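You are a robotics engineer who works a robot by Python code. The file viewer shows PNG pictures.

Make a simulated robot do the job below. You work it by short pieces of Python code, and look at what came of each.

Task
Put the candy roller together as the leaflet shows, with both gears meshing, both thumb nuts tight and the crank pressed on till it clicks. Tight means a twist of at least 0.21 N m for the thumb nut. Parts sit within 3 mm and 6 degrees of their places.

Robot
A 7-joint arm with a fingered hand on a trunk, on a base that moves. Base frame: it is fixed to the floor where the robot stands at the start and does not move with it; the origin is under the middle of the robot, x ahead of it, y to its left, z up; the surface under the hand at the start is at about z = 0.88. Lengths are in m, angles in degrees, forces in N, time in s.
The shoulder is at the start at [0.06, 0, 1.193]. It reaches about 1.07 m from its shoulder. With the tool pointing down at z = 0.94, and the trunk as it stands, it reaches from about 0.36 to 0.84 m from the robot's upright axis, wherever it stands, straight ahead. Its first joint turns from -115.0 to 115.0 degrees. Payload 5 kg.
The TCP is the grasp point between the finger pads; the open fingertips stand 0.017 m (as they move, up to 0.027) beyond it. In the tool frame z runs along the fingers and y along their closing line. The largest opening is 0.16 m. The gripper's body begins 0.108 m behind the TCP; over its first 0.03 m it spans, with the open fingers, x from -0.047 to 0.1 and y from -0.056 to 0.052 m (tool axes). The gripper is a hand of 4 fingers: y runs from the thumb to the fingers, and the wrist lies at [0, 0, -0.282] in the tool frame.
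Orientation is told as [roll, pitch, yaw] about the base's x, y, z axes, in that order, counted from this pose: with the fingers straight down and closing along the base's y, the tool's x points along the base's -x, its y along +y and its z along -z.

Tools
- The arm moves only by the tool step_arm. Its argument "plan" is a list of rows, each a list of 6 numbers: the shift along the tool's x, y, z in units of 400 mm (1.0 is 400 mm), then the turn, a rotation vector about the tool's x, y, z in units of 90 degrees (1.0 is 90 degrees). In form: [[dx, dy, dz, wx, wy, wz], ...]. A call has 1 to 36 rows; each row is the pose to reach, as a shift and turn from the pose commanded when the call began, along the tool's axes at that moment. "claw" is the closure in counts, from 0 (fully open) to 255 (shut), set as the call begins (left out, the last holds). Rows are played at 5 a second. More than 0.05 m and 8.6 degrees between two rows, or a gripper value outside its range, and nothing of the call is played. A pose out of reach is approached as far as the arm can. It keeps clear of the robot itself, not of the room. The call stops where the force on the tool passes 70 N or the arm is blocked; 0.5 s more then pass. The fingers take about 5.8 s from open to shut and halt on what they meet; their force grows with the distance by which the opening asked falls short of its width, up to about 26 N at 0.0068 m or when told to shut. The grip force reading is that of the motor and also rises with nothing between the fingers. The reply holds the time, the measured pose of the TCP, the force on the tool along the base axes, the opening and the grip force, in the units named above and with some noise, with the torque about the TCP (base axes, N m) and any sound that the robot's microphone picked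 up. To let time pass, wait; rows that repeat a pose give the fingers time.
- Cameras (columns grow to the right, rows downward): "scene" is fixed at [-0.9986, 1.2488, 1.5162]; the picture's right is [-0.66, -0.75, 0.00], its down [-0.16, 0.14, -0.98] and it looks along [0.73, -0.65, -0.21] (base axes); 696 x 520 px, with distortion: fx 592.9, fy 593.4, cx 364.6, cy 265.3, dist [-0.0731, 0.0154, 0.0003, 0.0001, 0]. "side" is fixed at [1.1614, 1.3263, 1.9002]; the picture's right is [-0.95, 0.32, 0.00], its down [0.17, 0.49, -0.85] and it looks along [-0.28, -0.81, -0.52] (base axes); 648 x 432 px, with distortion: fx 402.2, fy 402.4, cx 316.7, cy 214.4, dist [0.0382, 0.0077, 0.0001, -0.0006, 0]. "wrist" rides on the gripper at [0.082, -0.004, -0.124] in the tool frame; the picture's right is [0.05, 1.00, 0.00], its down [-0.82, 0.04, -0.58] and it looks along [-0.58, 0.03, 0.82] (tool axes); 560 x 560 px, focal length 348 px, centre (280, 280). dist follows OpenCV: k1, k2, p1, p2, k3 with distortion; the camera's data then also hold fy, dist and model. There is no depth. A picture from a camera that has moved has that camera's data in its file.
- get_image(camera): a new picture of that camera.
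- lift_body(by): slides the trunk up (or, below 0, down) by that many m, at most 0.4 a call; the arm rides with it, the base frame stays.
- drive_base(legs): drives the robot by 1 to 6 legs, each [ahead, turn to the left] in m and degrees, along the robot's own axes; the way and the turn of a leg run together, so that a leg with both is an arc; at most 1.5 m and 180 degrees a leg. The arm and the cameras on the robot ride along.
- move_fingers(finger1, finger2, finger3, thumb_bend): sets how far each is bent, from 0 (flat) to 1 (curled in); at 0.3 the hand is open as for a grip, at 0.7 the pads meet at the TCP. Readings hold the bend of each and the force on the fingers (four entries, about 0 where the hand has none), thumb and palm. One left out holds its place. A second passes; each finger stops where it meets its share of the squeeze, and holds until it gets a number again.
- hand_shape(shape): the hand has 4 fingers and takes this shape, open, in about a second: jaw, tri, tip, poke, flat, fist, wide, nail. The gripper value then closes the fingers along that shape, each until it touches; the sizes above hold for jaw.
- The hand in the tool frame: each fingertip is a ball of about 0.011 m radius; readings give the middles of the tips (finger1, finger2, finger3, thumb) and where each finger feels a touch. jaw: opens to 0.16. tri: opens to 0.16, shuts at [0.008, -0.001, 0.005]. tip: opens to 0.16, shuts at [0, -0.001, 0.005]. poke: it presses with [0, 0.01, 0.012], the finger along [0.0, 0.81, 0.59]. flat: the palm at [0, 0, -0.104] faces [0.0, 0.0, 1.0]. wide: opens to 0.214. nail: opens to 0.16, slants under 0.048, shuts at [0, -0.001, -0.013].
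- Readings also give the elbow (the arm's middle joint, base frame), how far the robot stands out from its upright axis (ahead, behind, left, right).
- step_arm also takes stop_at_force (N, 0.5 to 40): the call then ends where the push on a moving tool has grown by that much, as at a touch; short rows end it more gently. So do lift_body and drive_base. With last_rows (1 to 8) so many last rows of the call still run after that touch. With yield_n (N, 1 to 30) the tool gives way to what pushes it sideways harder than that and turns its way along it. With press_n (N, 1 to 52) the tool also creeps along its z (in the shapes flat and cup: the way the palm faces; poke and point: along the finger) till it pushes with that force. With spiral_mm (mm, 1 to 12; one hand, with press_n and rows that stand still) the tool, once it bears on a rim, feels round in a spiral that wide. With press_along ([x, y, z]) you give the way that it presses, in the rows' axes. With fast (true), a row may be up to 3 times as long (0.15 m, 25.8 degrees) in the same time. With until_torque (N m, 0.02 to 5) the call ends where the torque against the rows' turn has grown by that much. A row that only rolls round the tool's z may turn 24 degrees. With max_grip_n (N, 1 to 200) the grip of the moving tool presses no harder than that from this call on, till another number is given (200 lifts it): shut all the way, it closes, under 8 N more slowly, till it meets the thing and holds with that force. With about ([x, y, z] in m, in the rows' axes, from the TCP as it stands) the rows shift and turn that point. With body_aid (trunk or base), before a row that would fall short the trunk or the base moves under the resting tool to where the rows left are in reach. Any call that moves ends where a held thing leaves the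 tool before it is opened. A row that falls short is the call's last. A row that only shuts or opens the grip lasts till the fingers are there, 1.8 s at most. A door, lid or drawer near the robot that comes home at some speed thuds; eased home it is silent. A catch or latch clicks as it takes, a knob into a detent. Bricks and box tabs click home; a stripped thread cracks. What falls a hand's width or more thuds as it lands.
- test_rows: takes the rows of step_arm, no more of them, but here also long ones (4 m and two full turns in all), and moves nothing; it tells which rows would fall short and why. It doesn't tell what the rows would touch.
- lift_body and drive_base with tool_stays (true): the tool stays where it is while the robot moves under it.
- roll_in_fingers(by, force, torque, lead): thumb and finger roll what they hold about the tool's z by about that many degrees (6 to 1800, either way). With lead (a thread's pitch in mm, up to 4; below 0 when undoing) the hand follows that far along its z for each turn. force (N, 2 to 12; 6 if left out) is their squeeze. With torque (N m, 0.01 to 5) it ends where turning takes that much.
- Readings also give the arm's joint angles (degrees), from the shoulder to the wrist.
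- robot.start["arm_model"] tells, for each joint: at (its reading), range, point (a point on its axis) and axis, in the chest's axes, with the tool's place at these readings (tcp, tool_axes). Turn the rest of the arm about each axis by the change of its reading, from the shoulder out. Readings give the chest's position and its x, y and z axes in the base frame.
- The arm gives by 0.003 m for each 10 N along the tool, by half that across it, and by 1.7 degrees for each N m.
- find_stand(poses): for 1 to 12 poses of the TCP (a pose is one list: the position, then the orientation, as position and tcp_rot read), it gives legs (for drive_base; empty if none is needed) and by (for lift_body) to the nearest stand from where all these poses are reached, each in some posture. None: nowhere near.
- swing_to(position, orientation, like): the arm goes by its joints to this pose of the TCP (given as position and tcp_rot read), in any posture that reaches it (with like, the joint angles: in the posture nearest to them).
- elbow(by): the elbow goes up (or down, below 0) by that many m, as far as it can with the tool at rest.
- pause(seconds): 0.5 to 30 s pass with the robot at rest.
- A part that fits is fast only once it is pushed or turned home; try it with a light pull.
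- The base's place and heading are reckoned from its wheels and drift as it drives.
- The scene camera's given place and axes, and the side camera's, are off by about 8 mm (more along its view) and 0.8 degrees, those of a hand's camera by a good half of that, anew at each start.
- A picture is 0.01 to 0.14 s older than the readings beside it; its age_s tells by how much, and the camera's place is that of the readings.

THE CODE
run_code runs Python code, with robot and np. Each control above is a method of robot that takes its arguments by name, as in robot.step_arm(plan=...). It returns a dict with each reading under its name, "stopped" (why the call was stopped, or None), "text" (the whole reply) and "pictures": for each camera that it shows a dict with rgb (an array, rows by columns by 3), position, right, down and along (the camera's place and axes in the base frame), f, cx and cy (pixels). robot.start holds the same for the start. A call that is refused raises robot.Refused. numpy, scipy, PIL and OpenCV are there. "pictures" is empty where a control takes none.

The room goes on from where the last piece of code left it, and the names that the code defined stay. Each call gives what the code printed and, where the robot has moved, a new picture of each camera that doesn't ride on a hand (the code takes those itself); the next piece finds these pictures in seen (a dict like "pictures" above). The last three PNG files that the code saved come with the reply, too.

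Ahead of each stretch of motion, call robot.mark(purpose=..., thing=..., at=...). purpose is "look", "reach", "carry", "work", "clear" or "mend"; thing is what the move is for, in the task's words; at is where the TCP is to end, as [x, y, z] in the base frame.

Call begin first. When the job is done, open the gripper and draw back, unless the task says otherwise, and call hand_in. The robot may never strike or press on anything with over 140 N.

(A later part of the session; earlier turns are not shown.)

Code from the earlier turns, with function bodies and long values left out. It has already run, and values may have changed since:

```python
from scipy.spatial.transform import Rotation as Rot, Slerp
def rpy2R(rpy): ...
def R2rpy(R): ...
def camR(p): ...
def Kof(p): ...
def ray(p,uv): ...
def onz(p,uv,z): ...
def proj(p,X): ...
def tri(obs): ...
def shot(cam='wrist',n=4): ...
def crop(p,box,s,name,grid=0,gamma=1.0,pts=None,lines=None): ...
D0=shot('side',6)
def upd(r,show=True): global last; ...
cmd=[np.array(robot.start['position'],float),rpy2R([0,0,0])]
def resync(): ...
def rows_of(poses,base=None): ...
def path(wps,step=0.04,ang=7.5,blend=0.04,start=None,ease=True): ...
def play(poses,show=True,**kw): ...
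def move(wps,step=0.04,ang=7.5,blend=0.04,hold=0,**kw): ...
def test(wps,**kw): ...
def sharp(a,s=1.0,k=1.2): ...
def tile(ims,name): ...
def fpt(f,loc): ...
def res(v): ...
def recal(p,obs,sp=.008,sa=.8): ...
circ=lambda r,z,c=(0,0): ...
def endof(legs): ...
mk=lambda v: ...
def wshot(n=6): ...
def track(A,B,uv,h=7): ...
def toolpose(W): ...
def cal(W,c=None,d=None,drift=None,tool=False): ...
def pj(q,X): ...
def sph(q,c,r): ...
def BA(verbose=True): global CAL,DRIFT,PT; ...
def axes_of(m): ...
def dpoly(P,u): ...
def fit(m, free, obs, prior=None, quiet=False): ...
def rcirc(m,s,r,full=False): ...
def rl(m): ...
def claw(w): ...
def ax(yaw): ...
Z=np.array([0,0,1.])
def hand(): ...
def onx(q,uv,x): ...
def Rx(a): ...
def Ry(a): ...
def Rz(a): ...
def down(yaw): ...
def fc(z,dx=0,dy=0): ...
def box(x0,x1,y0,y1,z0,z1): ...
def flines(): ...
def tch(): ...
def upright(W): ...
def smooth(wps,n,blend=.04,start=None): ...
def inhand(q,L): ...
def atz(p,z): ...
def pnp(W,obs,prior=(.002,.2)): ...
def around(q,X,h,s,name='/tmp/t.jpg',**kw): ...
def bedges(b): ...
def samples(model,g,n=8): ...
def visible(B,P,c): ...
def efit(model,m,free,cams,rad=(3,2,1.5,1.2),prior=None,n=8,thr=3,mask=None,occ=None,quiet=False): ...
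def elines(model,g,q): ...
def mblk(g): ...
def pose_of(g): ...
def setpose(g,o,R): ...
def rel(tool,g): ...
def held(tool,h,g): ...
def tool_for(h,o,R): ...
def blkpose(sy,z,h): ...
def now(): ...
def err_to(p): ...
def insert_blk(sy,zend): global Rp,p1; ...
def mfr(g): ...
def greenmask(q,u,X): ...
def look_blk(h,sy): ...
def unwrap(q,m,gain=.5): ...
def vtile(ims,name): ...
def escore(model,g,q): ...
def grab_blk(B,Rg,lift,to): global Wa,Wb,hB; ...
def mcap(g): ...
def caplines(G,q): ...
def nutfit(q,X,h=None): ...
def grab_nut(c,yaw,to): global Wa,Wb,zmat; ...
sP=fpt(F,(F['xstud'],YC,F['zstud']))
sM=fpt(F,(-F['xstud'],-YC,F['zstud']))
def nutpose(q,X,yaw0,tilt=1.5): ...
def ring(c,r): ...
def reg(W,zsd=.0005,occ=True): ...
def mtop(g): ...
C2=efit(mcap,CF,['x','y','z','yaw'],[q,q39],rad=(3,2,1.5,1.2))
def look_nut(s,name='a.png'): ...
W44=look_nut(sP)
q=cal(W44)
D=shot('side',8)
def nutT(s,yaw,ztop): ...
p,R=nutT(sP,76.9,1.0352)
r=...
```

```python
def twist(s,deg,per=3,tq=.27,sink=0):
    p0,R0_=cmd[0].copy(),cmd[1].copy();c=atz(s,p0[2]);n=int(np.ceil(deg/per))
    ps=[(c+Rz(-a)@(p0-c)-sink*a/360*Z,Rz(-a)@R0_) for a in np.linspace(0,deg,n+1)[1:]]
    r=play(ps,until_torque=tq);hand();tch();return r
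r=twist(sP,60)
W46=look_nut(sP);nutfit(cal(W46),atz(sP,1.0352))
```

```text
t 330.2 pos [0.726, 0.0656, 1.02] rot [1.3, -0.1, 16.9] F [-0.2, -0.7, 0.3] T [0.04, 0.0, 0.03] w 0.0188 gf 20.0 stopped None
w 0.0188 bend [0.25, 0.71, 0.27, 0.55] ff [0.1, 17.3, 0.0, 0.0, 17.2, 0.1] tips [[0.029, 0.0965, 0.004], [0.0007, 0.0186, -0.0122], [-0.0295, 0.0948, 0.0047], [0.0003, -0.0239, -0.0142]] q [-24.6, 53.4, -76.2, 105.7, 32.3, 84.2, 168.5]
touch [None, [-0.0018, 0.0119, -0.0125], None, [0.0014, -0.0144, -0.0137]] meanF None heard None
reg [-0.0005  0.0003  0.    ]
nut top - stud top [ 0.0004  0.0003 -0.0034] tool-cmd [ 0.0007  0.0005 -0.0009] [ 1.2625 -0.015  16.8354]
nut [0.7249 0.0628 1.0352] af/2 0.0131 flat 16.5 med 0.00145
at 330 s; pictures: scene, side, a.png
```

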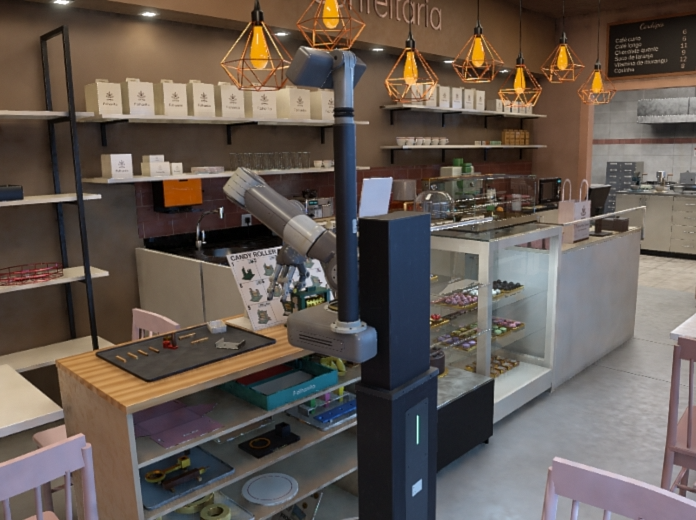

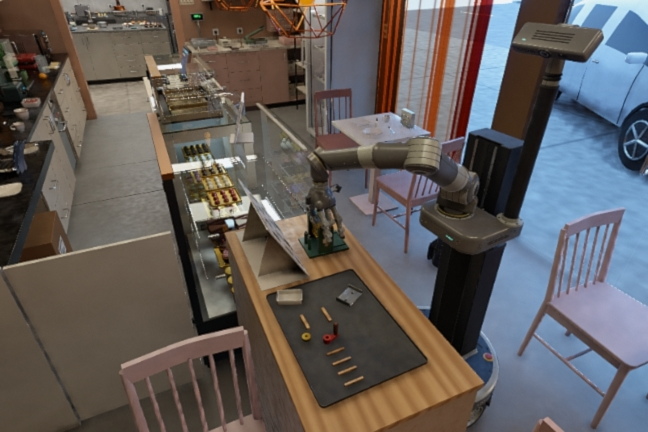

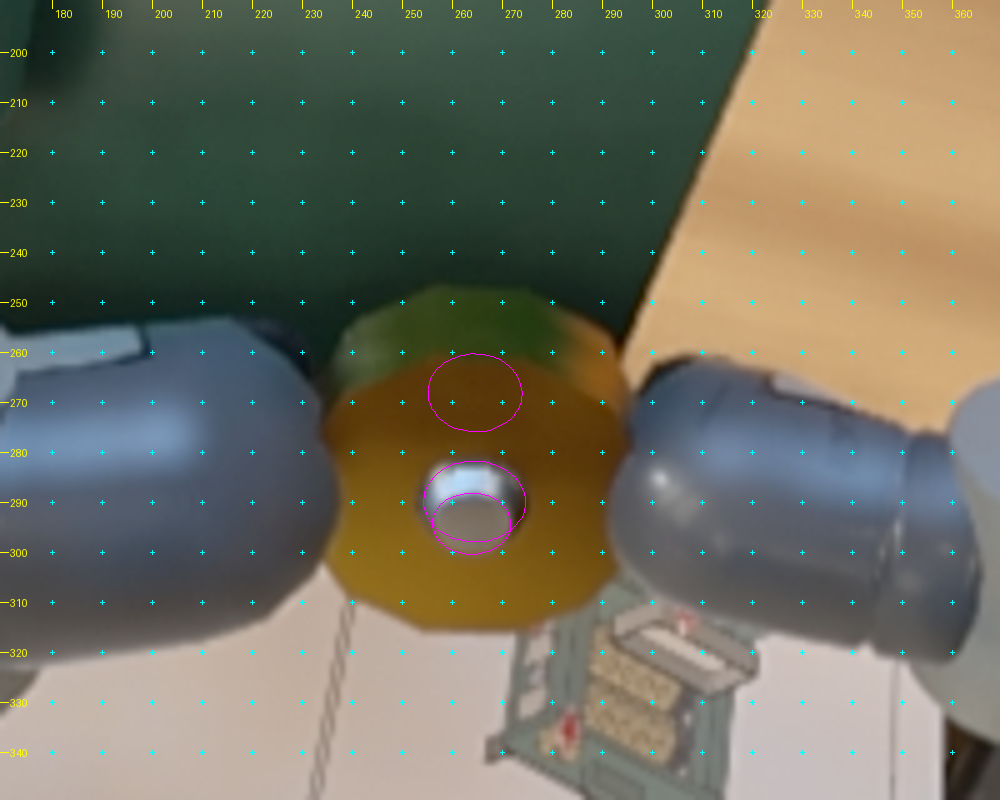

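```python
def rows_of(poses,base=None):
    p0,Rc=base or cmd;out=[];prev=np.zeros(3)
    for p,R in poses:
        v=Rot.from_matrix(Rc.T@R).as_rotvec(degrees=True);n=np.linalg.norm(v)
        if n>1e-6:
            w=v*(n-360)/n
            if np.linalg.norm(w-prev)<np.linalg.norm(v-prev): v=w
        prev=v;out.append(list(map(float,np.r_[Rc.T@(p-p0)/0.4,v/90])))
    return out
cmd[0]=cmd[0]+[.0002,.0004,-.0009]
p,R=cmd[0].copy(),cmd[1].copy();pu=p+.026*Z
ps=[(p,R)]*2+path([(pu,down(16.9))],step=.013)
ps+=[(pu,down(16.9+a)) for a in np.linspace(0,270,13)[1:]]
pT,RT=nutT(sP,16.9+270,1.0350)
ps+=path([(pT+.005*Z,RT),(pT,RT)],step=.008,start=ps[-1],blend=.002)
r=play(ps,claw=claw(.037));hand();tch()
r=play([(pT,RT)]*1,claw=255,max_grip_n=20);hand();tch()
W47=look_nut(sP)
```

```text
t 335.9 pos [0.7255, 0.0643, 1.0218] rot [1.0, 0.0, -73.0] F [-0.2, 0.2, -0.3] T [-0.02, 0.05, 0.02] w 0.0372 gf 0.0 stopped None
w 0.0372 bend [0.03, 0.65, 0.02, 0.5] ff [0.0, 0.0, 0.0, 0.1, 0.1, 0.0] tips [[0.0303, 0.1219, -0.012], [-0.0001, 0.0291, -0.0118], [-0.0295, 0.1228, -0.0125], [-0.0004, -0.0317, -0.0134]] q [14.4, 24.9, -16.5, 106.7, -5.3, 57.0, -58.0]
touch None meanF None heard None
t 337.4 pos [0.7258, 0.0645, 1.0215] rot [1.0, 0.0, -72.9] F [0.4, 0.1, -0.4] T [0.0, 0.01, 0.05] w 0.0205 gf 20.3 stopped None
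w 0.0205 bend [0.13, 0.71, 0.17, 0.54] ff [0.0, 16.5, 0.0, 0.0, 15.7, 0.1] tips [[0.0299, 0.1123, -0.0048], [0.0003, 0.0195, -0.0136], [-0.0303, 0.1045, -0.0004], [-0.0001, -0.0235, -0.0149]] q [14.4, 25.0, -16.5, 106.7, -5.3, 57.0, -58.0]
touch [None, [-0.0006, 0.0121, -0.0131], None, [0.0007, -0.0145, -0.0137]] meanF [0.82, -0.03, 0.27] heard None
reg [ 0.     -0.0006 -0.0004]
nut top - stud top [-0.0002 -0.0002 -0.0016] tool-cmd [-0.0001 -0.0005  0.0011] [  1.0324   0.0075 -72.9852]
at 337 s; pictures: scene, side, a.png
```

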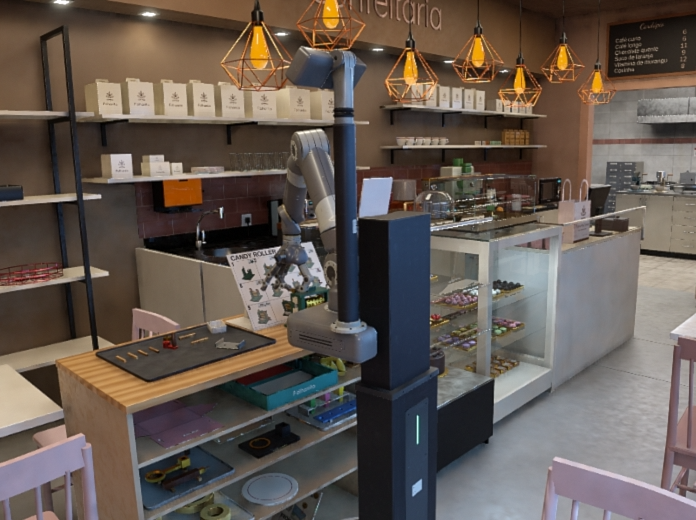

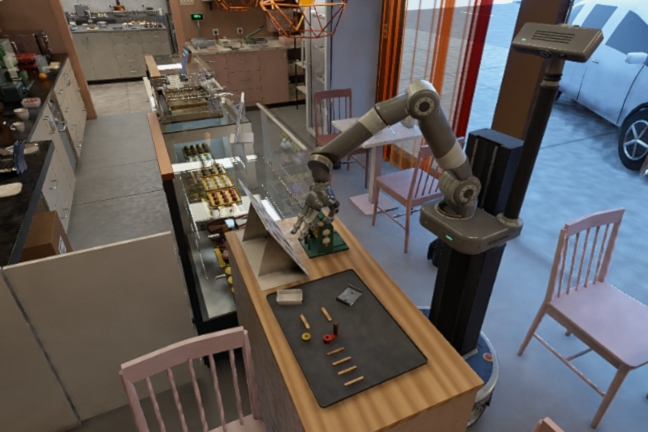

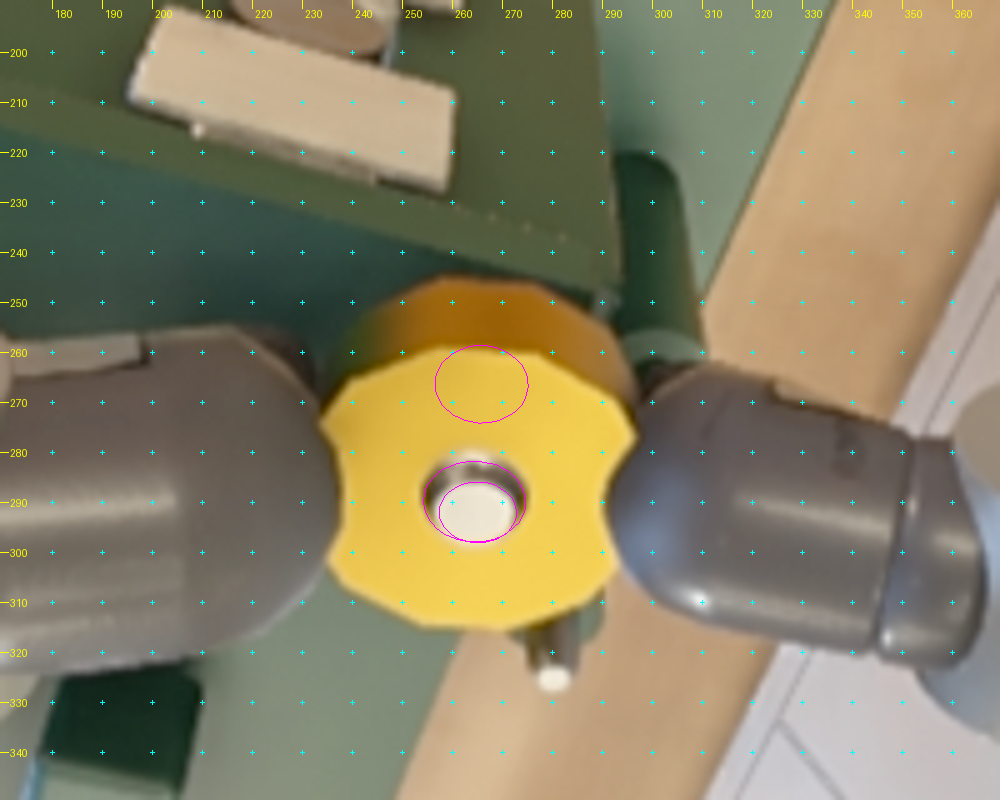

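```python
def regrip(s,deg,dz=0):
    p0,R0_=cmd[0].copy(),cmd[1].copy();c=atz(s,p0[2]);n=int(np.ceil(deg/8.3))
    ps=[(p0,R0_)]*2+[(c+Rz(a)@(p0-c)+(dz*a/deg+.0015*np.sin(np.pi*a/deg))*Z,Rz(a)@R0_) for a in np.linspace(0,deg,n+1)[1:]]
    r=play(ps,show=False,claw=claw(.037))
    if r['stopped']: print(r['stopped']);return r
    return play([ps[-1]],claw=255,max_grip_n=20)
r=twist(sP,75,per=4,sink=.00125)
for i in range(3):
    if r['stopped'] or abs(r['ft_torque'][2])>.1 or r['finger_force']<10: break
    r=regrip(sP,90,-.0005 if i==0 else 0)
    if r['stopped']: break
    r=twist(sP,90,per=4,sink=.00125)
print(r['text'][-300:])
W48=look_nut(sP)
```

```text
t 342.0 pos [0.7265, 0.0609, 1.0224] rot [1.0, 0.1, -148.1] F [3.0, 2.5, -0.2] T [-0.04, 0.01, 0.03] w 0.0198 gf 20.3 stopped None
w 0.0198 bend [0.27, 0.71, 0.27, 0.54] ff [0.0, 16.3, 0.0, 0.0, 17.1, 0.0] tips [[0.0301, 0.0956, 0.0038], [-0.0002, 0.0188, -0.0119], [-0.0303, 0.0947, 0.0039], [-0.0001, -0.0235, -0.0149]] q [-0.7, 28.1, -35.1, 106.6, 4.0, 59.1, 8.9]
touch [None, [-0.0003, 0.0122, -0.0118], None, [0.0004, -0.0139, -0.0138]] meanF None heard None
t 348.1 pos [0.7261, 0.0645, 1.0193] rot [1.1, -0.1, -58.2] F [1.5, 1.7, 0.9] T [-0.01, -0.03, 0.06] w 0.0197 gf 20.1 stopped None
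t 353.1 pos [0.7253, 0.0611, 1.0205] rot [1.0, 0.2, -148.0] F [-0.5, 1.3, -0.3] T [0.0, -0.02, 0.03] w 0.0195 gf 20.0 stopped None
w 0.0195 bend [0.27, 0.71, 0.27, 0.54] ff [0.0, 16.9, 0.1, 0.1, 17.9, 0.0] tips [[0.0302, 0.0952, 0.005], [0.0003, 0.0187, -0.0121], [-0.0296, 0.0948, 0.0034], [0.0, -0.0244, -0.0142]] q [-0.3, 28.2, -34.6, 106.8, 4.2, 58.6, 8.9]
touch [None, [-0.0018, 0.0118, -0.0122], None, [0.0012, -0.0141, -0.0136]] meanF None heard None
t 359.2 pos [0.7261, 0.0641, 1.02] rot [1.0, -0.1, -58.2] F [1.3, 0.6, -0.3] T [-0.03, -0.01, 0.01] w 0.0194 gf 20.3 stopped None
t 364.2 pos [0.7254, 0.0619, 1.0196] rot [1.1, -0.1, -148.2] F [1.5, 1.6, 0.3] T [-0.01, 0.04, 0.01] w 0.0193 gf 20.2 stopped None
w 0.0193 bend [0.22, 0.71, 0.15, 0.55] ff [0.1, 16.4, 0.1, 0.0, 17.2, 0.0] tips [[0.0295, 0.1001, 0.0036], [-0.0007, 0.0193, -0.0125], [-0.0304, 0.1075, -0.0009], [0.0002, -0.0238, -0.0136]] q [-0.5, 28.3, -34.8, 106.7, 4.0, 58.8, 9.1]
touch [None, [-0.001, 0.0113, -0.0125], None, [0.0005, -0.014, -0.0149]] meanF None heard None
t 369.8 pos [0.7266, 0.064, 1.0206] rot [1.1, -0.3, -58.2] F [0.5, 0.8, 0.0] T [0.01, 0.02, 0.05] w 0.0198 gf 20.7 stopped None
t 374.7 pos [0.7255, 0.0615, 1.0199] rot [1.0, 0.3, -147.9] F [-1.5, -0.4, 0.8] T [0.01, -0.03, 0.02] w 0.0192 gf 20.0 stopped None
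w 0.0192 bend [0.25, 0.71, 0.27, 0.54] ff [0.0, 17.7, 0.0, 0.0, 17.5, 0.0] tips [[0.0293, 0.0968, 0.004], [-0.0006, 0.0182, -0.012], [-0.0311, 0.0952, 0.0039], [-0.0001, -0.024, -0.0145]] q [-0.5, 28.4, -34.7, 106.8, 4.3, 58.5, 8.6]
touch [None, [0.0003, 0.0122, -0.0118], None, [0.0004, -0.014, -0.0137]] meanF None heard None
 allow a turn about the tool's z of: [260.0, -230.0]
trunk travel left (down, up): [-0.803, 0.187]
robot x, y, heading: [0.1695, 0.2116, 10.1]
stands out: [0.621, 0.302, 0.345, 0.36]
chest position: [0.1698, 0.2088, 1.1942]
chest axes: [[0.9843, 0.1762, 0.0], [-0.1762, 0.9843, 0.0], [0.0, 0.0, 1.0]]
reg [-0.0005  0.0002 -0.    ]
nut top - stud top [-0.0001 -0.0004 -0.0038] tool-cmd [-0.0003 -0.0005  0.0005] [   1.0641    0.2939 -147.9084]
at 375 s; pictures: scene, side, a.png
```

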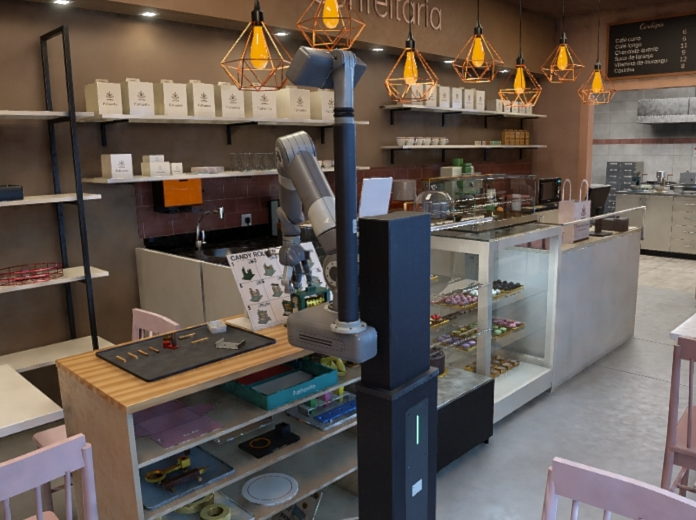

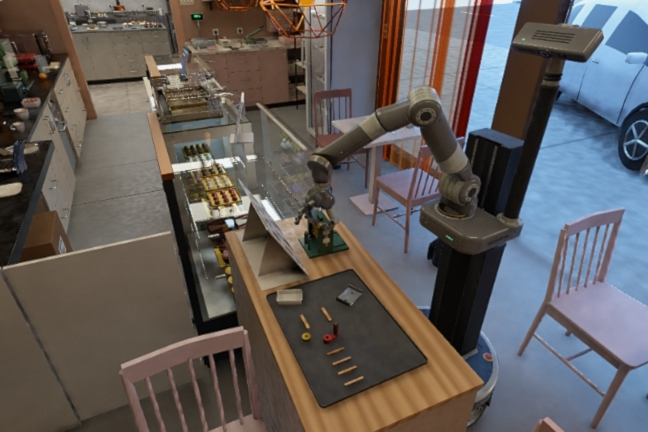

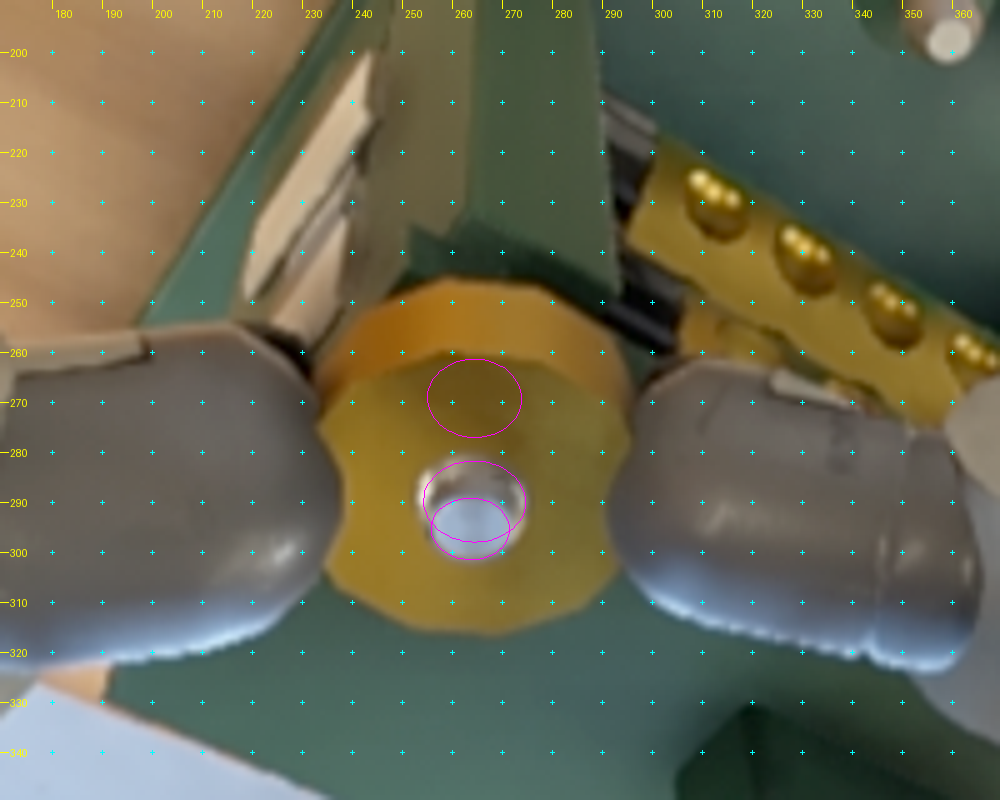

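```python
for i in range(3):
    r=regrip(sP,90,0)
    if r['stopped']: break
    r=twist(sP,90,per=4,sink=.0006)
    if r['stopped'] or abs(r['ft_torque'][2])>.1 or r['finger_force']<10: break
print(r['text'][-200:])
W49=look_nut(sP)
```

```text
t 380.7 pos [0.7261, 0.0638, 1.0197] rot [1.1, -0.1, -58.2] F [3.2, 1.3, -0.1] T [-0.01, 0.05, 0.01] w 0.0204 gf 19.9 stopped None
t 385.6 pos [0.7249, 0.0618, 1.0191] rot [1.3, -0.2, -148.0] F [-1.3, 0.2, 0.4] T [-0.04, -0.02, 0.0] w 0.0198 gf 19.8 stopped None
w 0.0198 bend [0.27, 0.71, 0.27, 0.54] ff [0.0, 16.5, 0.0, 0.1, 17.5, 0.0] tips [[0.0298, 0.0955, 0.0041], [-0.0003, 0.0188, -0.0113], [-0.0303, 0.0944, 0.0054], [0.001, -0.0239, -0.0149]] q [-0.6, 28.2, -34.7, 106.8, 3.7, 58.5, 9.3]
touch [None, [0.0003, 0.0124, -0.0122], None, [0.0008, -0.014, -0.0142]] meanF None heard None
t 391.0 pos [0.7268, 0.0632, 1.0191] rot [0.8, -0.1, -58.2] F [1.0, 1.0, 0.3] T [-0.02, -0.02, 0.02] w 0.02 gf 20.1 stopped None
t 395.9 pos [0.7247, 0.062, 1.0199] rot [1.0, 0.2, -147.8] F [-0.8, -0.2, 0.2] T [-0.04, -0.05, 0.04] w 0.0194 gf 19.8 stopped None
w 0.0194 bend [0.26, 0.71, 0.25, 0.55] ff [0.1, 17.3, 0.0, 0.1, 17.8, 0.0] tips [[0.0297, 0.095, 0.0048], [-0.0003, 0.0203, -0.012], [-0.0298, 0.0963, 0.0046], [0.0006, -0.0232, -0.0146]] q [-0.4, 28.2, -34.7, 106.9, 4.3, 58.6, 8.5]
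touch [None, [-0.0001, 0.0117, -0.0125], None, [0.0014, -0.0139, -0.0138]] meanF None heard None
t 401.3 pos [0.7268, 0.0645, 1.0204] rot [1.0, -0.1, -58.1] F [1.8, 1.7, 0.1] T [0.01, 0.02, 0.0] w 0.0196 gf 20.1 stopped None
t 406.4 pos [0.7261, 0.0627, 1.0181] rot [1.3, 0.0, -130.0] F [-0.6, 1.1, 1.1] T [0.01, -0.06, 0.23] w 0.0194 gf 20.6 stopped stopped in row 19: the torque grew by the amount asked; the commanded pose is now the measured one

w 0.0194 bend [0.27, 0.71, 0.15, 0.55] ff [0.0, 18.7, 0.0, 0.0, 19.5, 0.0] tips [[0.0296, 0.0951, 0.0039], [-0.0008, 0.0191, -0.0121], [-0.0307, 0.1082, -0.0013], [0.0007, -0.0243, -0.0143]] q [2.8, 27.2, -30.5, 107.1, 1.9, 57.3, -6.8]
touch [None, [-0.0015, 0.0117, -0.0113], None, [0.0012, -0.0137, -0.0141]] meanF None heard None
2, 1.1934]
chest axes: [[0.9843, 0.1763, -0.0001], [-0.1763, 0.9843, -0.0001], [0.0001, 0.0001, 1.0]]
stopped in row 19: the torque grew by the amount asked; the commanded pose is now the measured one
reg [-0.0009 -0.0018 -0.002 ]
nut top - stud top [-0.0015 -0.0011 -0.0055] tool-cmd [-0.0013 -0.0023 -0.0006] [   1.34      0.0255 -129.9923]
at 406 s; pictures: scene, side, a.png
```

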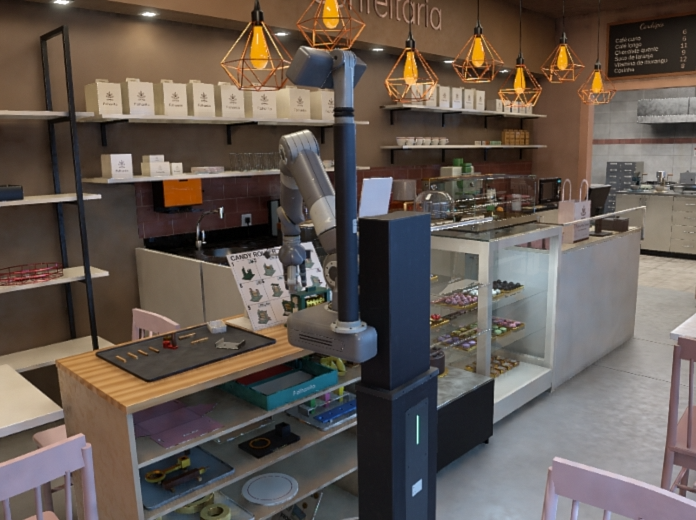

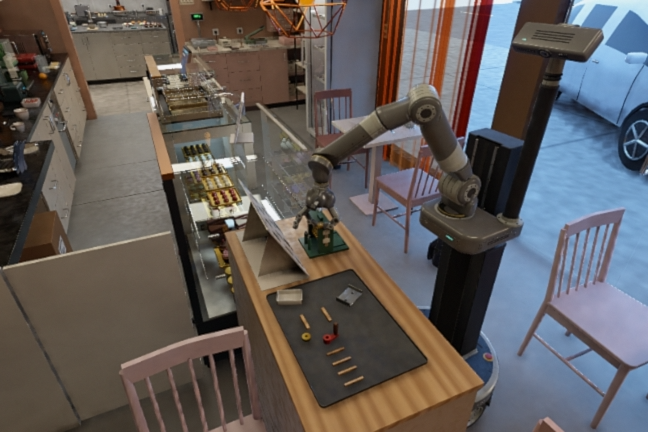

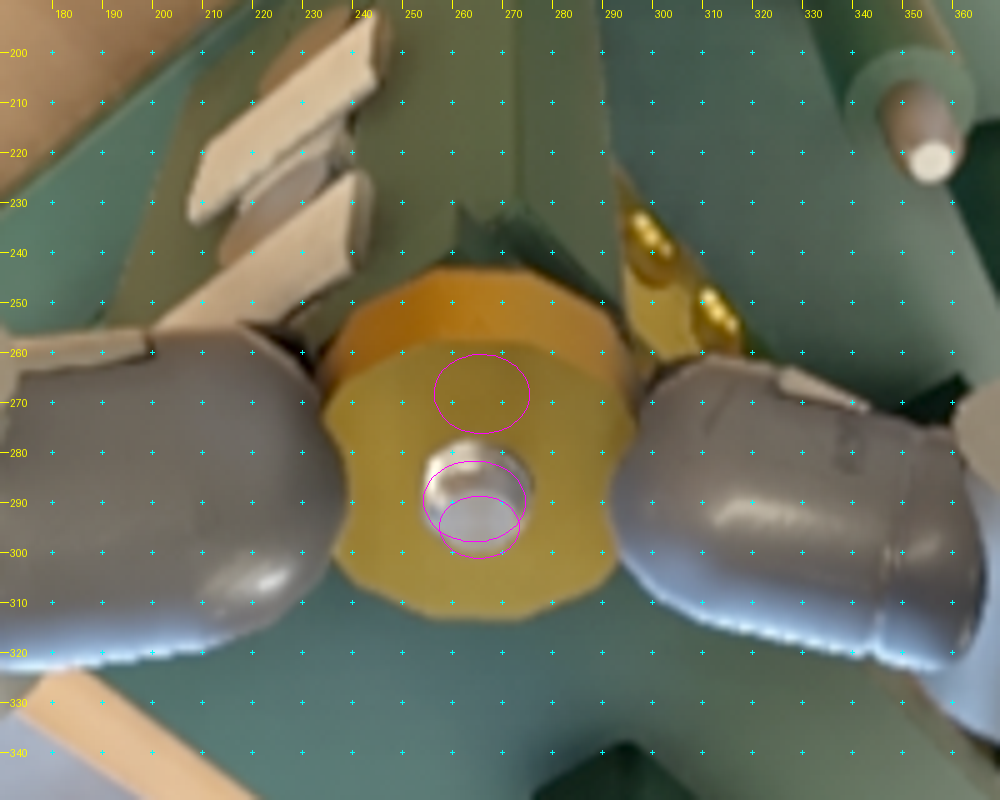

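```python
cmd[0]=cmd[0]+[-.0006,-.001,0]
def snug(s,deg):
    p0,R0_=cmd[0].copy(),cmd[1].copy();c=p0+R0_@[0,-.0012,0]
    r=play([(c+Rz(-a)@(p0-c),Rz(-a)@R0_) for a in np.linspace(0,deg,4)[1:]]);t=[r['ft_torque'][2]];tch()
    r=upd(robot.pause(seconds=.5),False);t.append(r['ft_torque'][2]);print(t,[l for l in r['text'].split('\n') if 'mean' in l or 'heard' in l]);return np.mean(t)
snug(sP,4)
W50=look_nut(sP)
```

```text
t 407.9 pos [0.7261, 0.0629, 1.0179] rot [1.4, 0.0, -133.8] F [-1.8, -1.6, 2.4] T [-0.01, -0.05, 0.35] w 0.0198 gf 20.0 stopped None
touch [None, [0.0002, 0.0124, -0.0118], None, [0.0018, -0.0137, -0.0134]] meanF None heard None
[0.35, 0.31] ['mean force: [-1.61, -0.9, 2.14]']
reg [-0.0011 -0.0011 -0.0018]
nut top - stud top [-0.0012 -0.0007 -0.0057] tool-cmd [-0.0004 -0.0009 -0.0009] [   1.3781    0.1331 -133.8389]
at 408 s; pictures: scene, side, a.png
```

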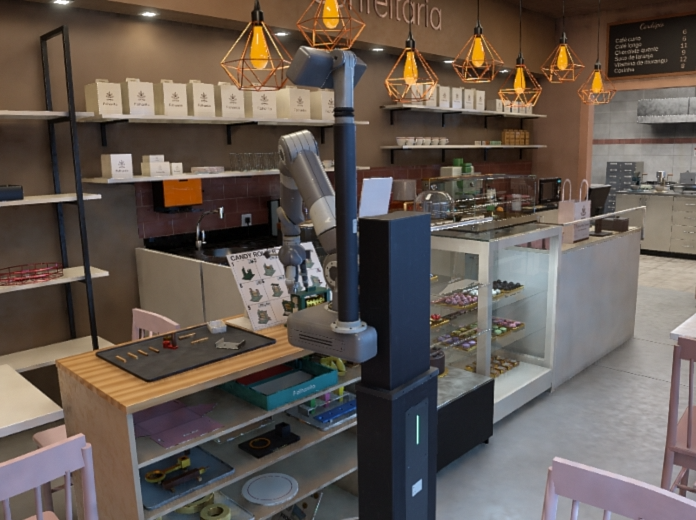

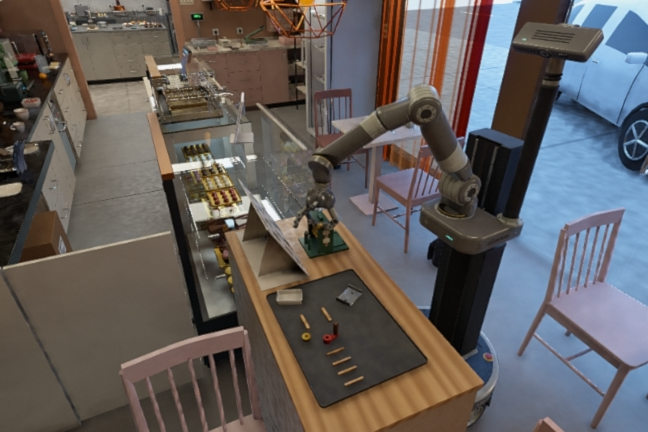

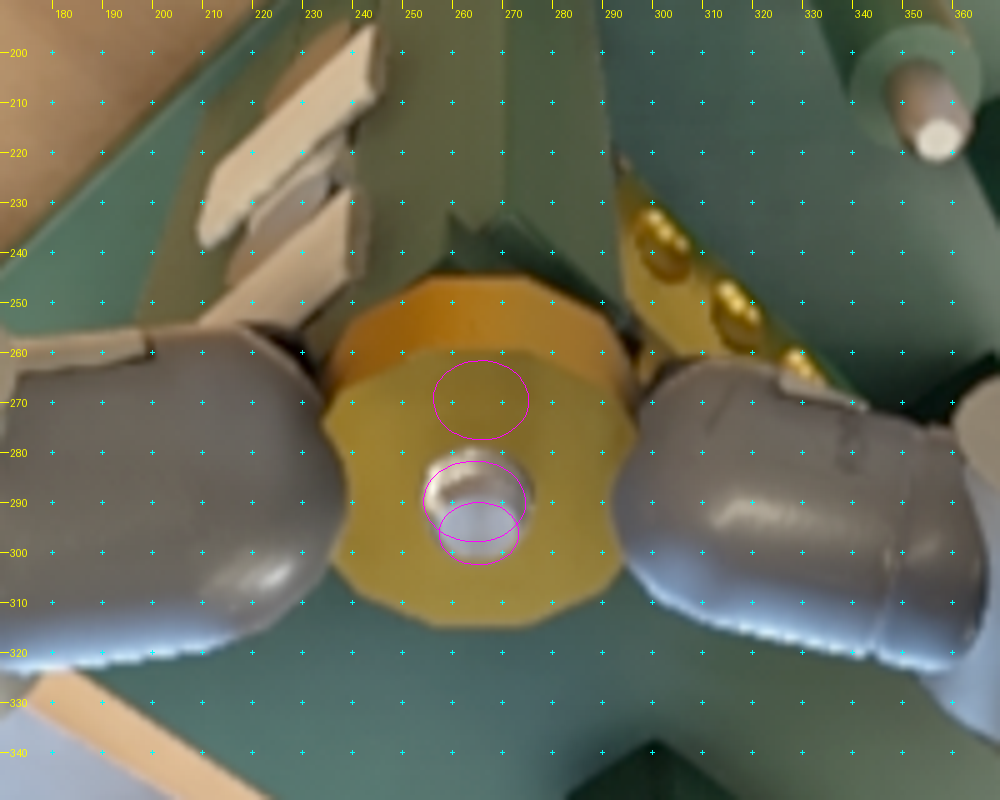

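```python
robot.mark(purpose='clear',thing='thumb nut',at=[.73,.09,1.075])
p,R=cmd[0].copy(),Rz(3)@cmd[1]
ps=[(p,R)]*2+path([(atz(p,1.06),R),([.73,.09,1.078],down(-120))],step=.02,start=(p,R),blend=.015)
r=play(ps,claw=claw(.04));tch();W51=wshot();q=reg(W51);print(q['tool'][0]-cmd[0]);cmd[0]=q['tool'][0].copy();cmd[1]=q['tool'][1].copy()
C3=efit(mcap,dict(C2,z=1.0185),['x','y','z','yaw'],[q],rad=(3,2,1.5,1.2));print(pose_of(C3)[0]-fc(0))
around(q,sP,110,4,'b.png',grid=0,gamma=.7)
cB,_,fB=nutfit(cal(W44),onz(cal(W44),(169,455.5),.8995))
cB=np.array([.919,.470,.8995]);Rg=down(-56)@Rx(-1.5)
robot.mark(purpose='reach',thing='thumb nut',at=[float(cB[0]),float(cB[1]),.903])
upd(robot.hand_shape(shape='tip'))
r=play(smooth([([.76,.28,1.075],down(-95)),(cB+.1*Z,Rg),(cB+.045*Z,Rg)],24,blend=.05),claw=claw(.038));hand()
W52=wshot();q=cal(W52);print(q['tool'][0]-cmd[0]);cB,_,fB=nutfit(q,cB)
crop(q,(0,0,560,460),2,'a.png',gamma=.7,lines=[ring(cB,.004)],grid=20)
```

```text
t 410.4 pos [0.732, 0.0907, 1.0795] rot [0.0, -0.1, -120.2] F [-0.6, -0.4, -0.5] T [0.0, -0.02, 0.0] w 0.0396 gf 0.1 stopped None
touch None meanF None heard None
reg [-0.0008  0.     -0.0003]
[ 0.0008 -0.     -0.    ]
x=0.7049 y=0.0021 z=1.0198 yaw=-87.9893 | n 108 med 0.21
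[-0.0015 -0.0001  1.0198]
nut [0.9183 0.4684 0.8995] af/2 0.0135 flat 24.0 med 0.00061
t 411.3 pos [0.7318, 0.0905, 1.0795] rot [0.0, -0.1, -120.3] F [-0.3, 0.0, 0.7] T [0.01, -0.03, 0.0] w 0.1599 gf 0.1 stopped None
t 416.4 pos [0.9205, 0.4715, 0.9445] rot [1.6, 0.1, -56.3] F [-0.4, -0.4, 0.2] T [0.03, 0.03, 0.03] w 0.039 gf 0.0 stopped None
w 0.039 bend [0.02, 0.6, 0.01, 0.61] ff [0.0, 0.0, 0.1, 0.1, 0.1, 0.0] tips [[0.0301, 0.1225, -0.0133], [-0.0001, 0.0298, 0.0062], [-0.0299, 0.1253, -0.015], [-0.0007, -0.0316, 0.0043]] q [-12.3, 59.7, -6.0, 55.1, -14.8, 75.4, -38.1]
[0.001  0.0004 0.0007]
nut [0.9171 0.4704 0.8995] af/2 0.0139 flat 4.3 med 0.00009
at 416 s; pictures: scene, side, b.png, a.png
```

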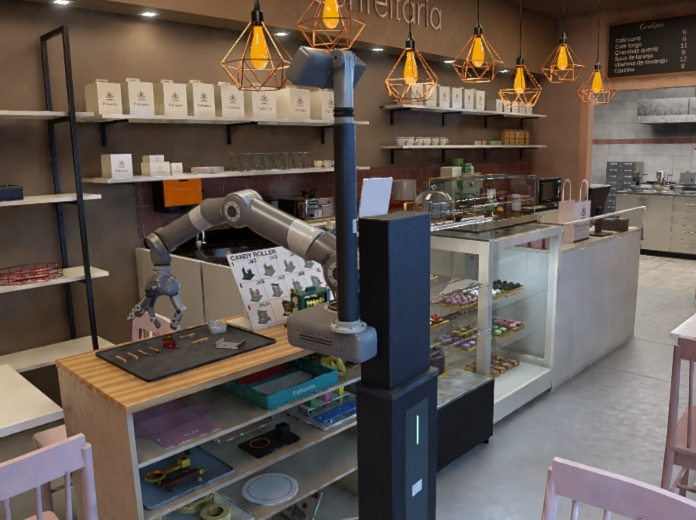

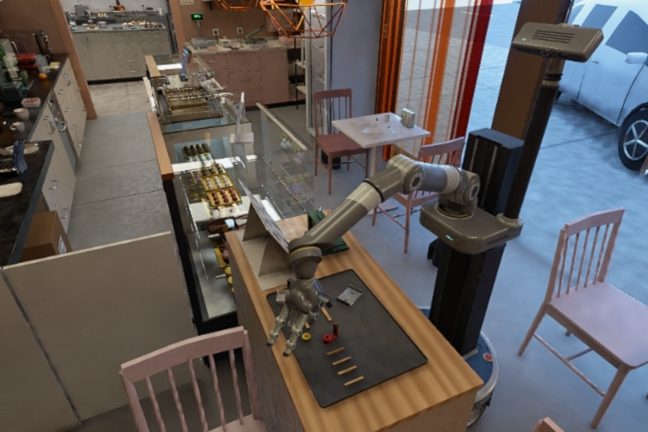

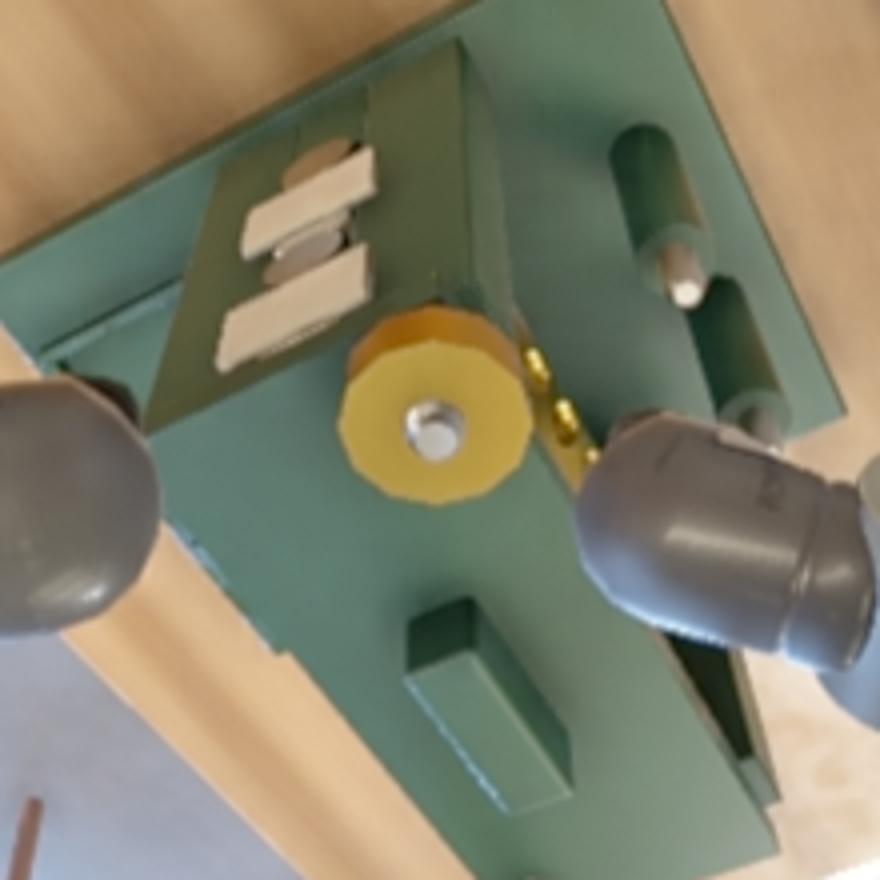

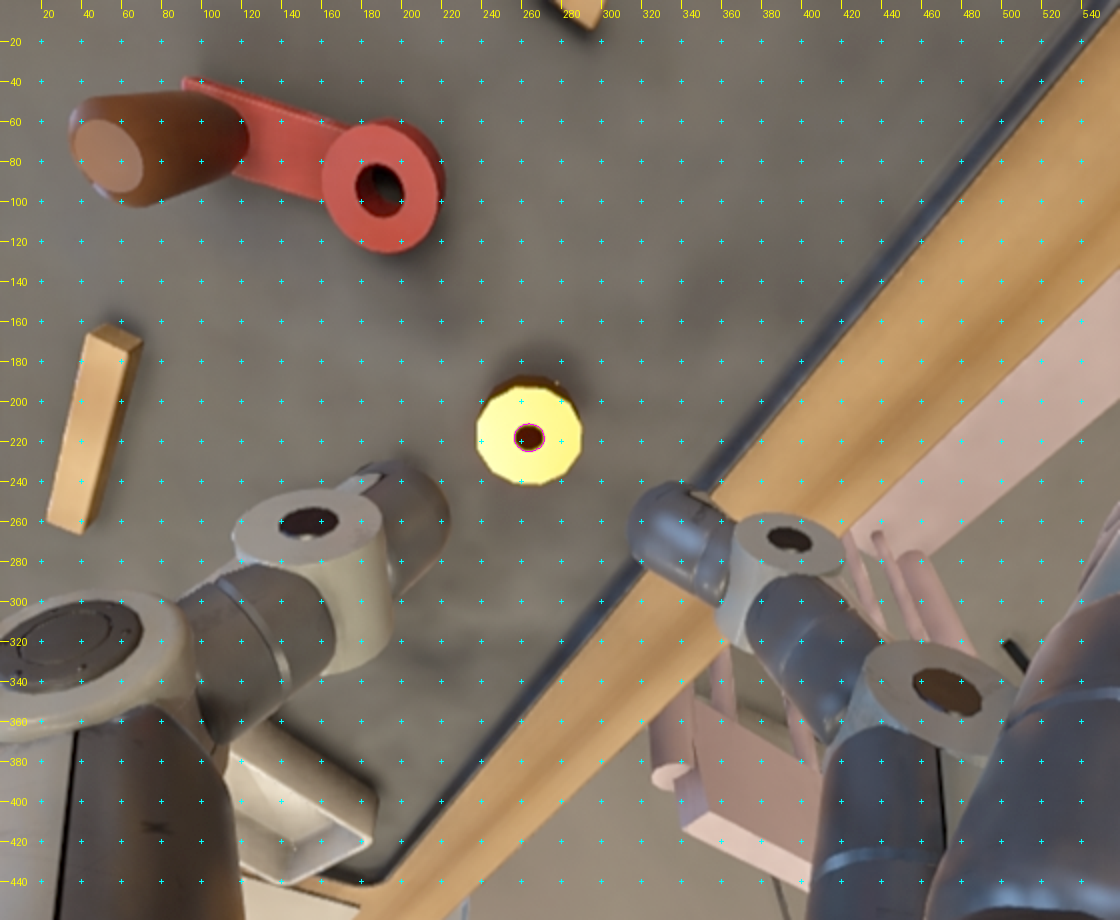

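```python
cmd[0]=cmd[0]+[.0008,.0003,.0004]
Rg=down(-55.7)@Rx(-1.2);pg=atz(cB,.8970)-Rg@[0,-.0008,.0048]
r=move([(pg+.02*Z,Rg),(pg+.004*Z,Rg),(pg,Rg)],step=.006,blend=.01,stop_at_force=2);hand();tch();Wa=wshot();print(cal(Wa)['tool'][0])
cmd[0]=atz(pg,cmd[0][2]);cmd[1]=Rg
r=play([(cmd[0].copy(),Rg)],claw=255,max_grip_n=10);hand();tch()
robot.mark(purpose='carry',thing='thumb nut',at=list(map(float,sM)))
r=play([(cmd[0]+Z*h,Rg) for h in(.004,.012,.02,.024)]);hand();tch();Wb=wshot()
tile([crop(W,(190,200,350,330),4,'/tmp/t.jpg',grid=10,gamma=.8) for W in(Wa,Wb)],'a.png')
zt=.8995-cal(Wa)['tool'][0][2]
for W in(Wa,Wb):
    u=upright(W);nb=nutpose(u,np.array([0,-.0006,zt]),0,4)
```

```text
t 419.2 pos [0.9168, 0.4712, 0.9045] rot [1.6, 0.0, -55.8] F [-0.1, -0.1, 0.2] T [-0.01, 0.03, -0.03] w 0.039 gf 0.1 stopped stopped in row 10: the force on the tool changed by as much as was asked; the commanded pose now lies on the row's line, as far along as the tool got

w 0.039 bend [0.02, 0.6, 0.01, 0.61] ff [0.0, 0.0, 0.0, 0.0, 0.5, 0.0] tips [[0.0301, 0.1225, -0.0133], [-0.0001, 0.0298, 0.0062], [-0.0299, 0.1253, -0.015], [-0.0007, -0.0316, 0.0043]] q [-12.2, 62.6, -5.4, 56.0, -13.5, 70.7, -36.8]
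touch [None, None, None, [-0.0032, -0.0357, 0.0193]] meanF None heard None
[0.9175 0.4708 0.9038]
t 420.8 pos [0.9168, 0.4713, 0.9043] rot [1.6, 0.0, -55.8] F [0.1, 0.1, 0.2] T [0.03, 0.0, -0.02] w 0.0226 gf 10.0 stopped None
w 0.0226 bend [0.13, 0.65, 0.14, 0.65] ff [0.1, 8.8, 0.1, 0.0, 9.2, 0.0] tips [[0.0305, 0.1112, -0.0026], [0.0001, 0.0223, 0.0061], [-0.0297, 0.1091, -0.0024], [0.0001, -0.0215, 0.0038]] q [-12.2, 62.6, -5.4, 56.0, -13.5, 70.7, -36.8]
touch [None, [-0.0004, 0.0141, 0.0049], None, [0.0013, -0.0129, 0.0055]] meanF [-0.07, -0.06, 0.39] heard None
t 422.1 pos [0.9177, 0.471, 0.9272] rot [1.1, -0.1, -55.7] F [0.0, -0.3, -0.1] T [0.01, -0.04, -0.02] w 0.0217 gf 10.3 stopped None
w 0.0217 bend [0.24, 0.64, 0.26, 0.65] ff [0.1, 9.0, 0.0, 0.0, 8.8, 0.0] tips [[0.0299, 0.0989, 0.003], [0.0001, 0.0223, 0.0061], [-0.0296, 0.0951, 0.0041], [0.0001, -0.0215, 0.0038]] q [-12.4, 61.0, -5.8, 55.4, -14.7, 73.9, -37.6]
touch [None, [-0.0012, 0.0147, 0.0062], None, [0.001, -0.0123, 0.0044]] meanF None heard None
{'x': 0.0002, 'y': -0.0013, 'z': -0.0035, 'yaw': -0.3219, 'roll': -1.7463, 'pitch': -1.0506} med 0.19
{'x': 0.001, 'y': 0.0011, 'z': -0.0042, 'yaw': -2.3631, 'roll': -2.686, 'pitch': -0.4565} med 0.24
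at 422 s; pictures: scene, side, a.png
```

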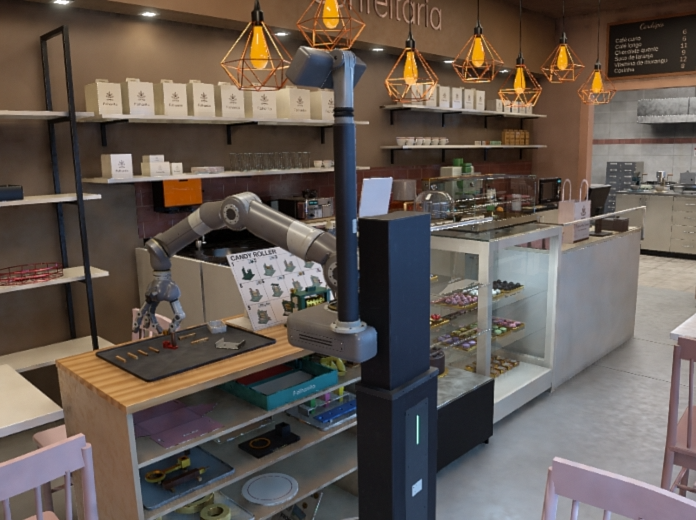

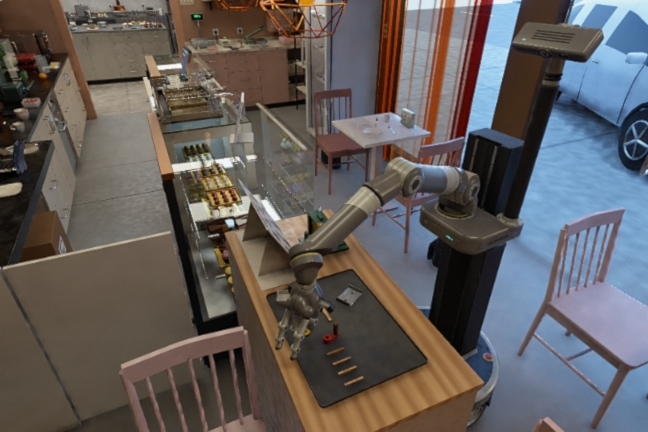

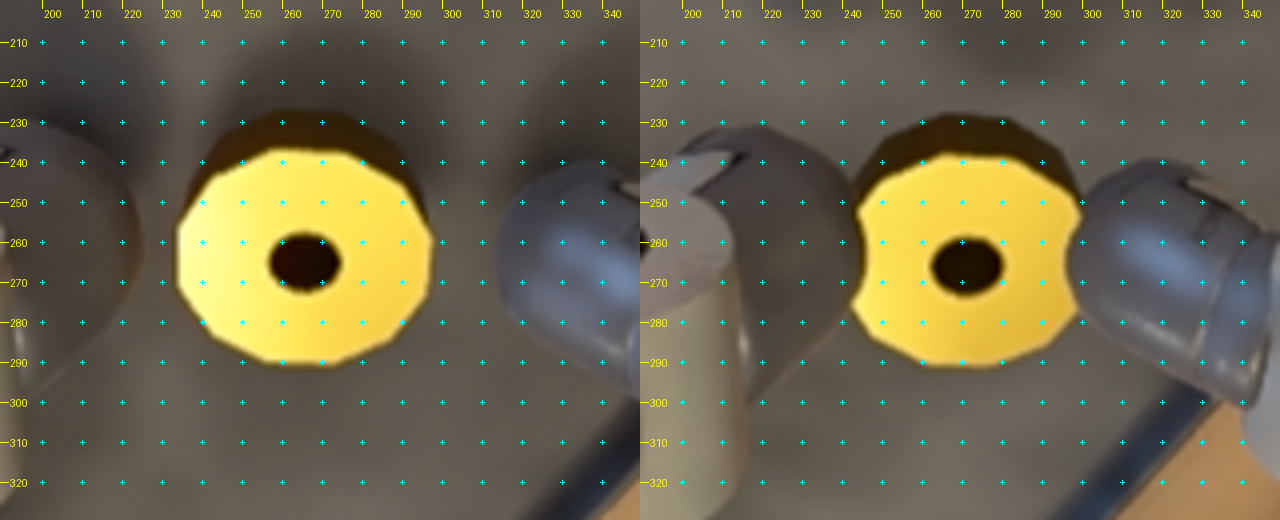

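```python
offN=np.array([-.0008,.0011,.0039])
Rp=down(-55)@Rx(-2)@Ry(.3);p1=sM+(.016+.004)*Z-Rp@offN
r=play(smooth([(cmd[0]+[-.01,-.01,.07],cmd[1]),([.73,.24,1.05],Rp),([.69,.12,1.088],Rp),(atz(p1,1.088),Rp),(p1,Rp)],34,blend=.03));hand();tch()
def look_nut(s,name='a.png'):
    W=wshot();q=reg(W);p,R=q['tool'];n=p+R@offN
    crop(q,(170,160,370,330),4,name,gamma=.7,grid=10,lines=[ring(n,.004),ring(s,.003),ring(atz(s,1.0185),.004)]);print('nut top - stud top',n-s,'tool-cmd',p-cmd[0],R2rpy(R));return W
W53=look_nut(sM)
```

```text
t 429.1 pos [0.6855, -0.0597, 1.0585] rot [2.0, 0.3, -55.1] F [0.7, 0.1, -1.1] T [0.0, 0.01, 0.0] w 0.0218 gf 9.9 stopped None
w 0.0218 bend [0.27, 0.65, 0.27, 0.65] ff [0.1, 8.8, 0.0, 0.0, 8.9, 0.1] tips [[0.0299, 0.0944, 0.0037], [0.0001, 0.0223, 0.0061], [-0.0296, 0.0937, 0.0049], [0.0001, -0.0215, 0.0038]] q [30.0, 23.9, -15.7, 101.8, -7.6, 64.7, -92.4]
touch [None, [-0.0009, 0.0138, 0.0064], None, [0.0007, -0.012, 0.0041]] meanF None heard None
reg [-0.0001 -0.0002  0.0009]
nut top - stud top [-0.0009 -0.0014  0.0185] tool-cmd [-0.0009 -0.0014 -0.0015] [  1.9772   0.3828 -55.174 ]
at 429 s; pictures: scene, side, a.png
```

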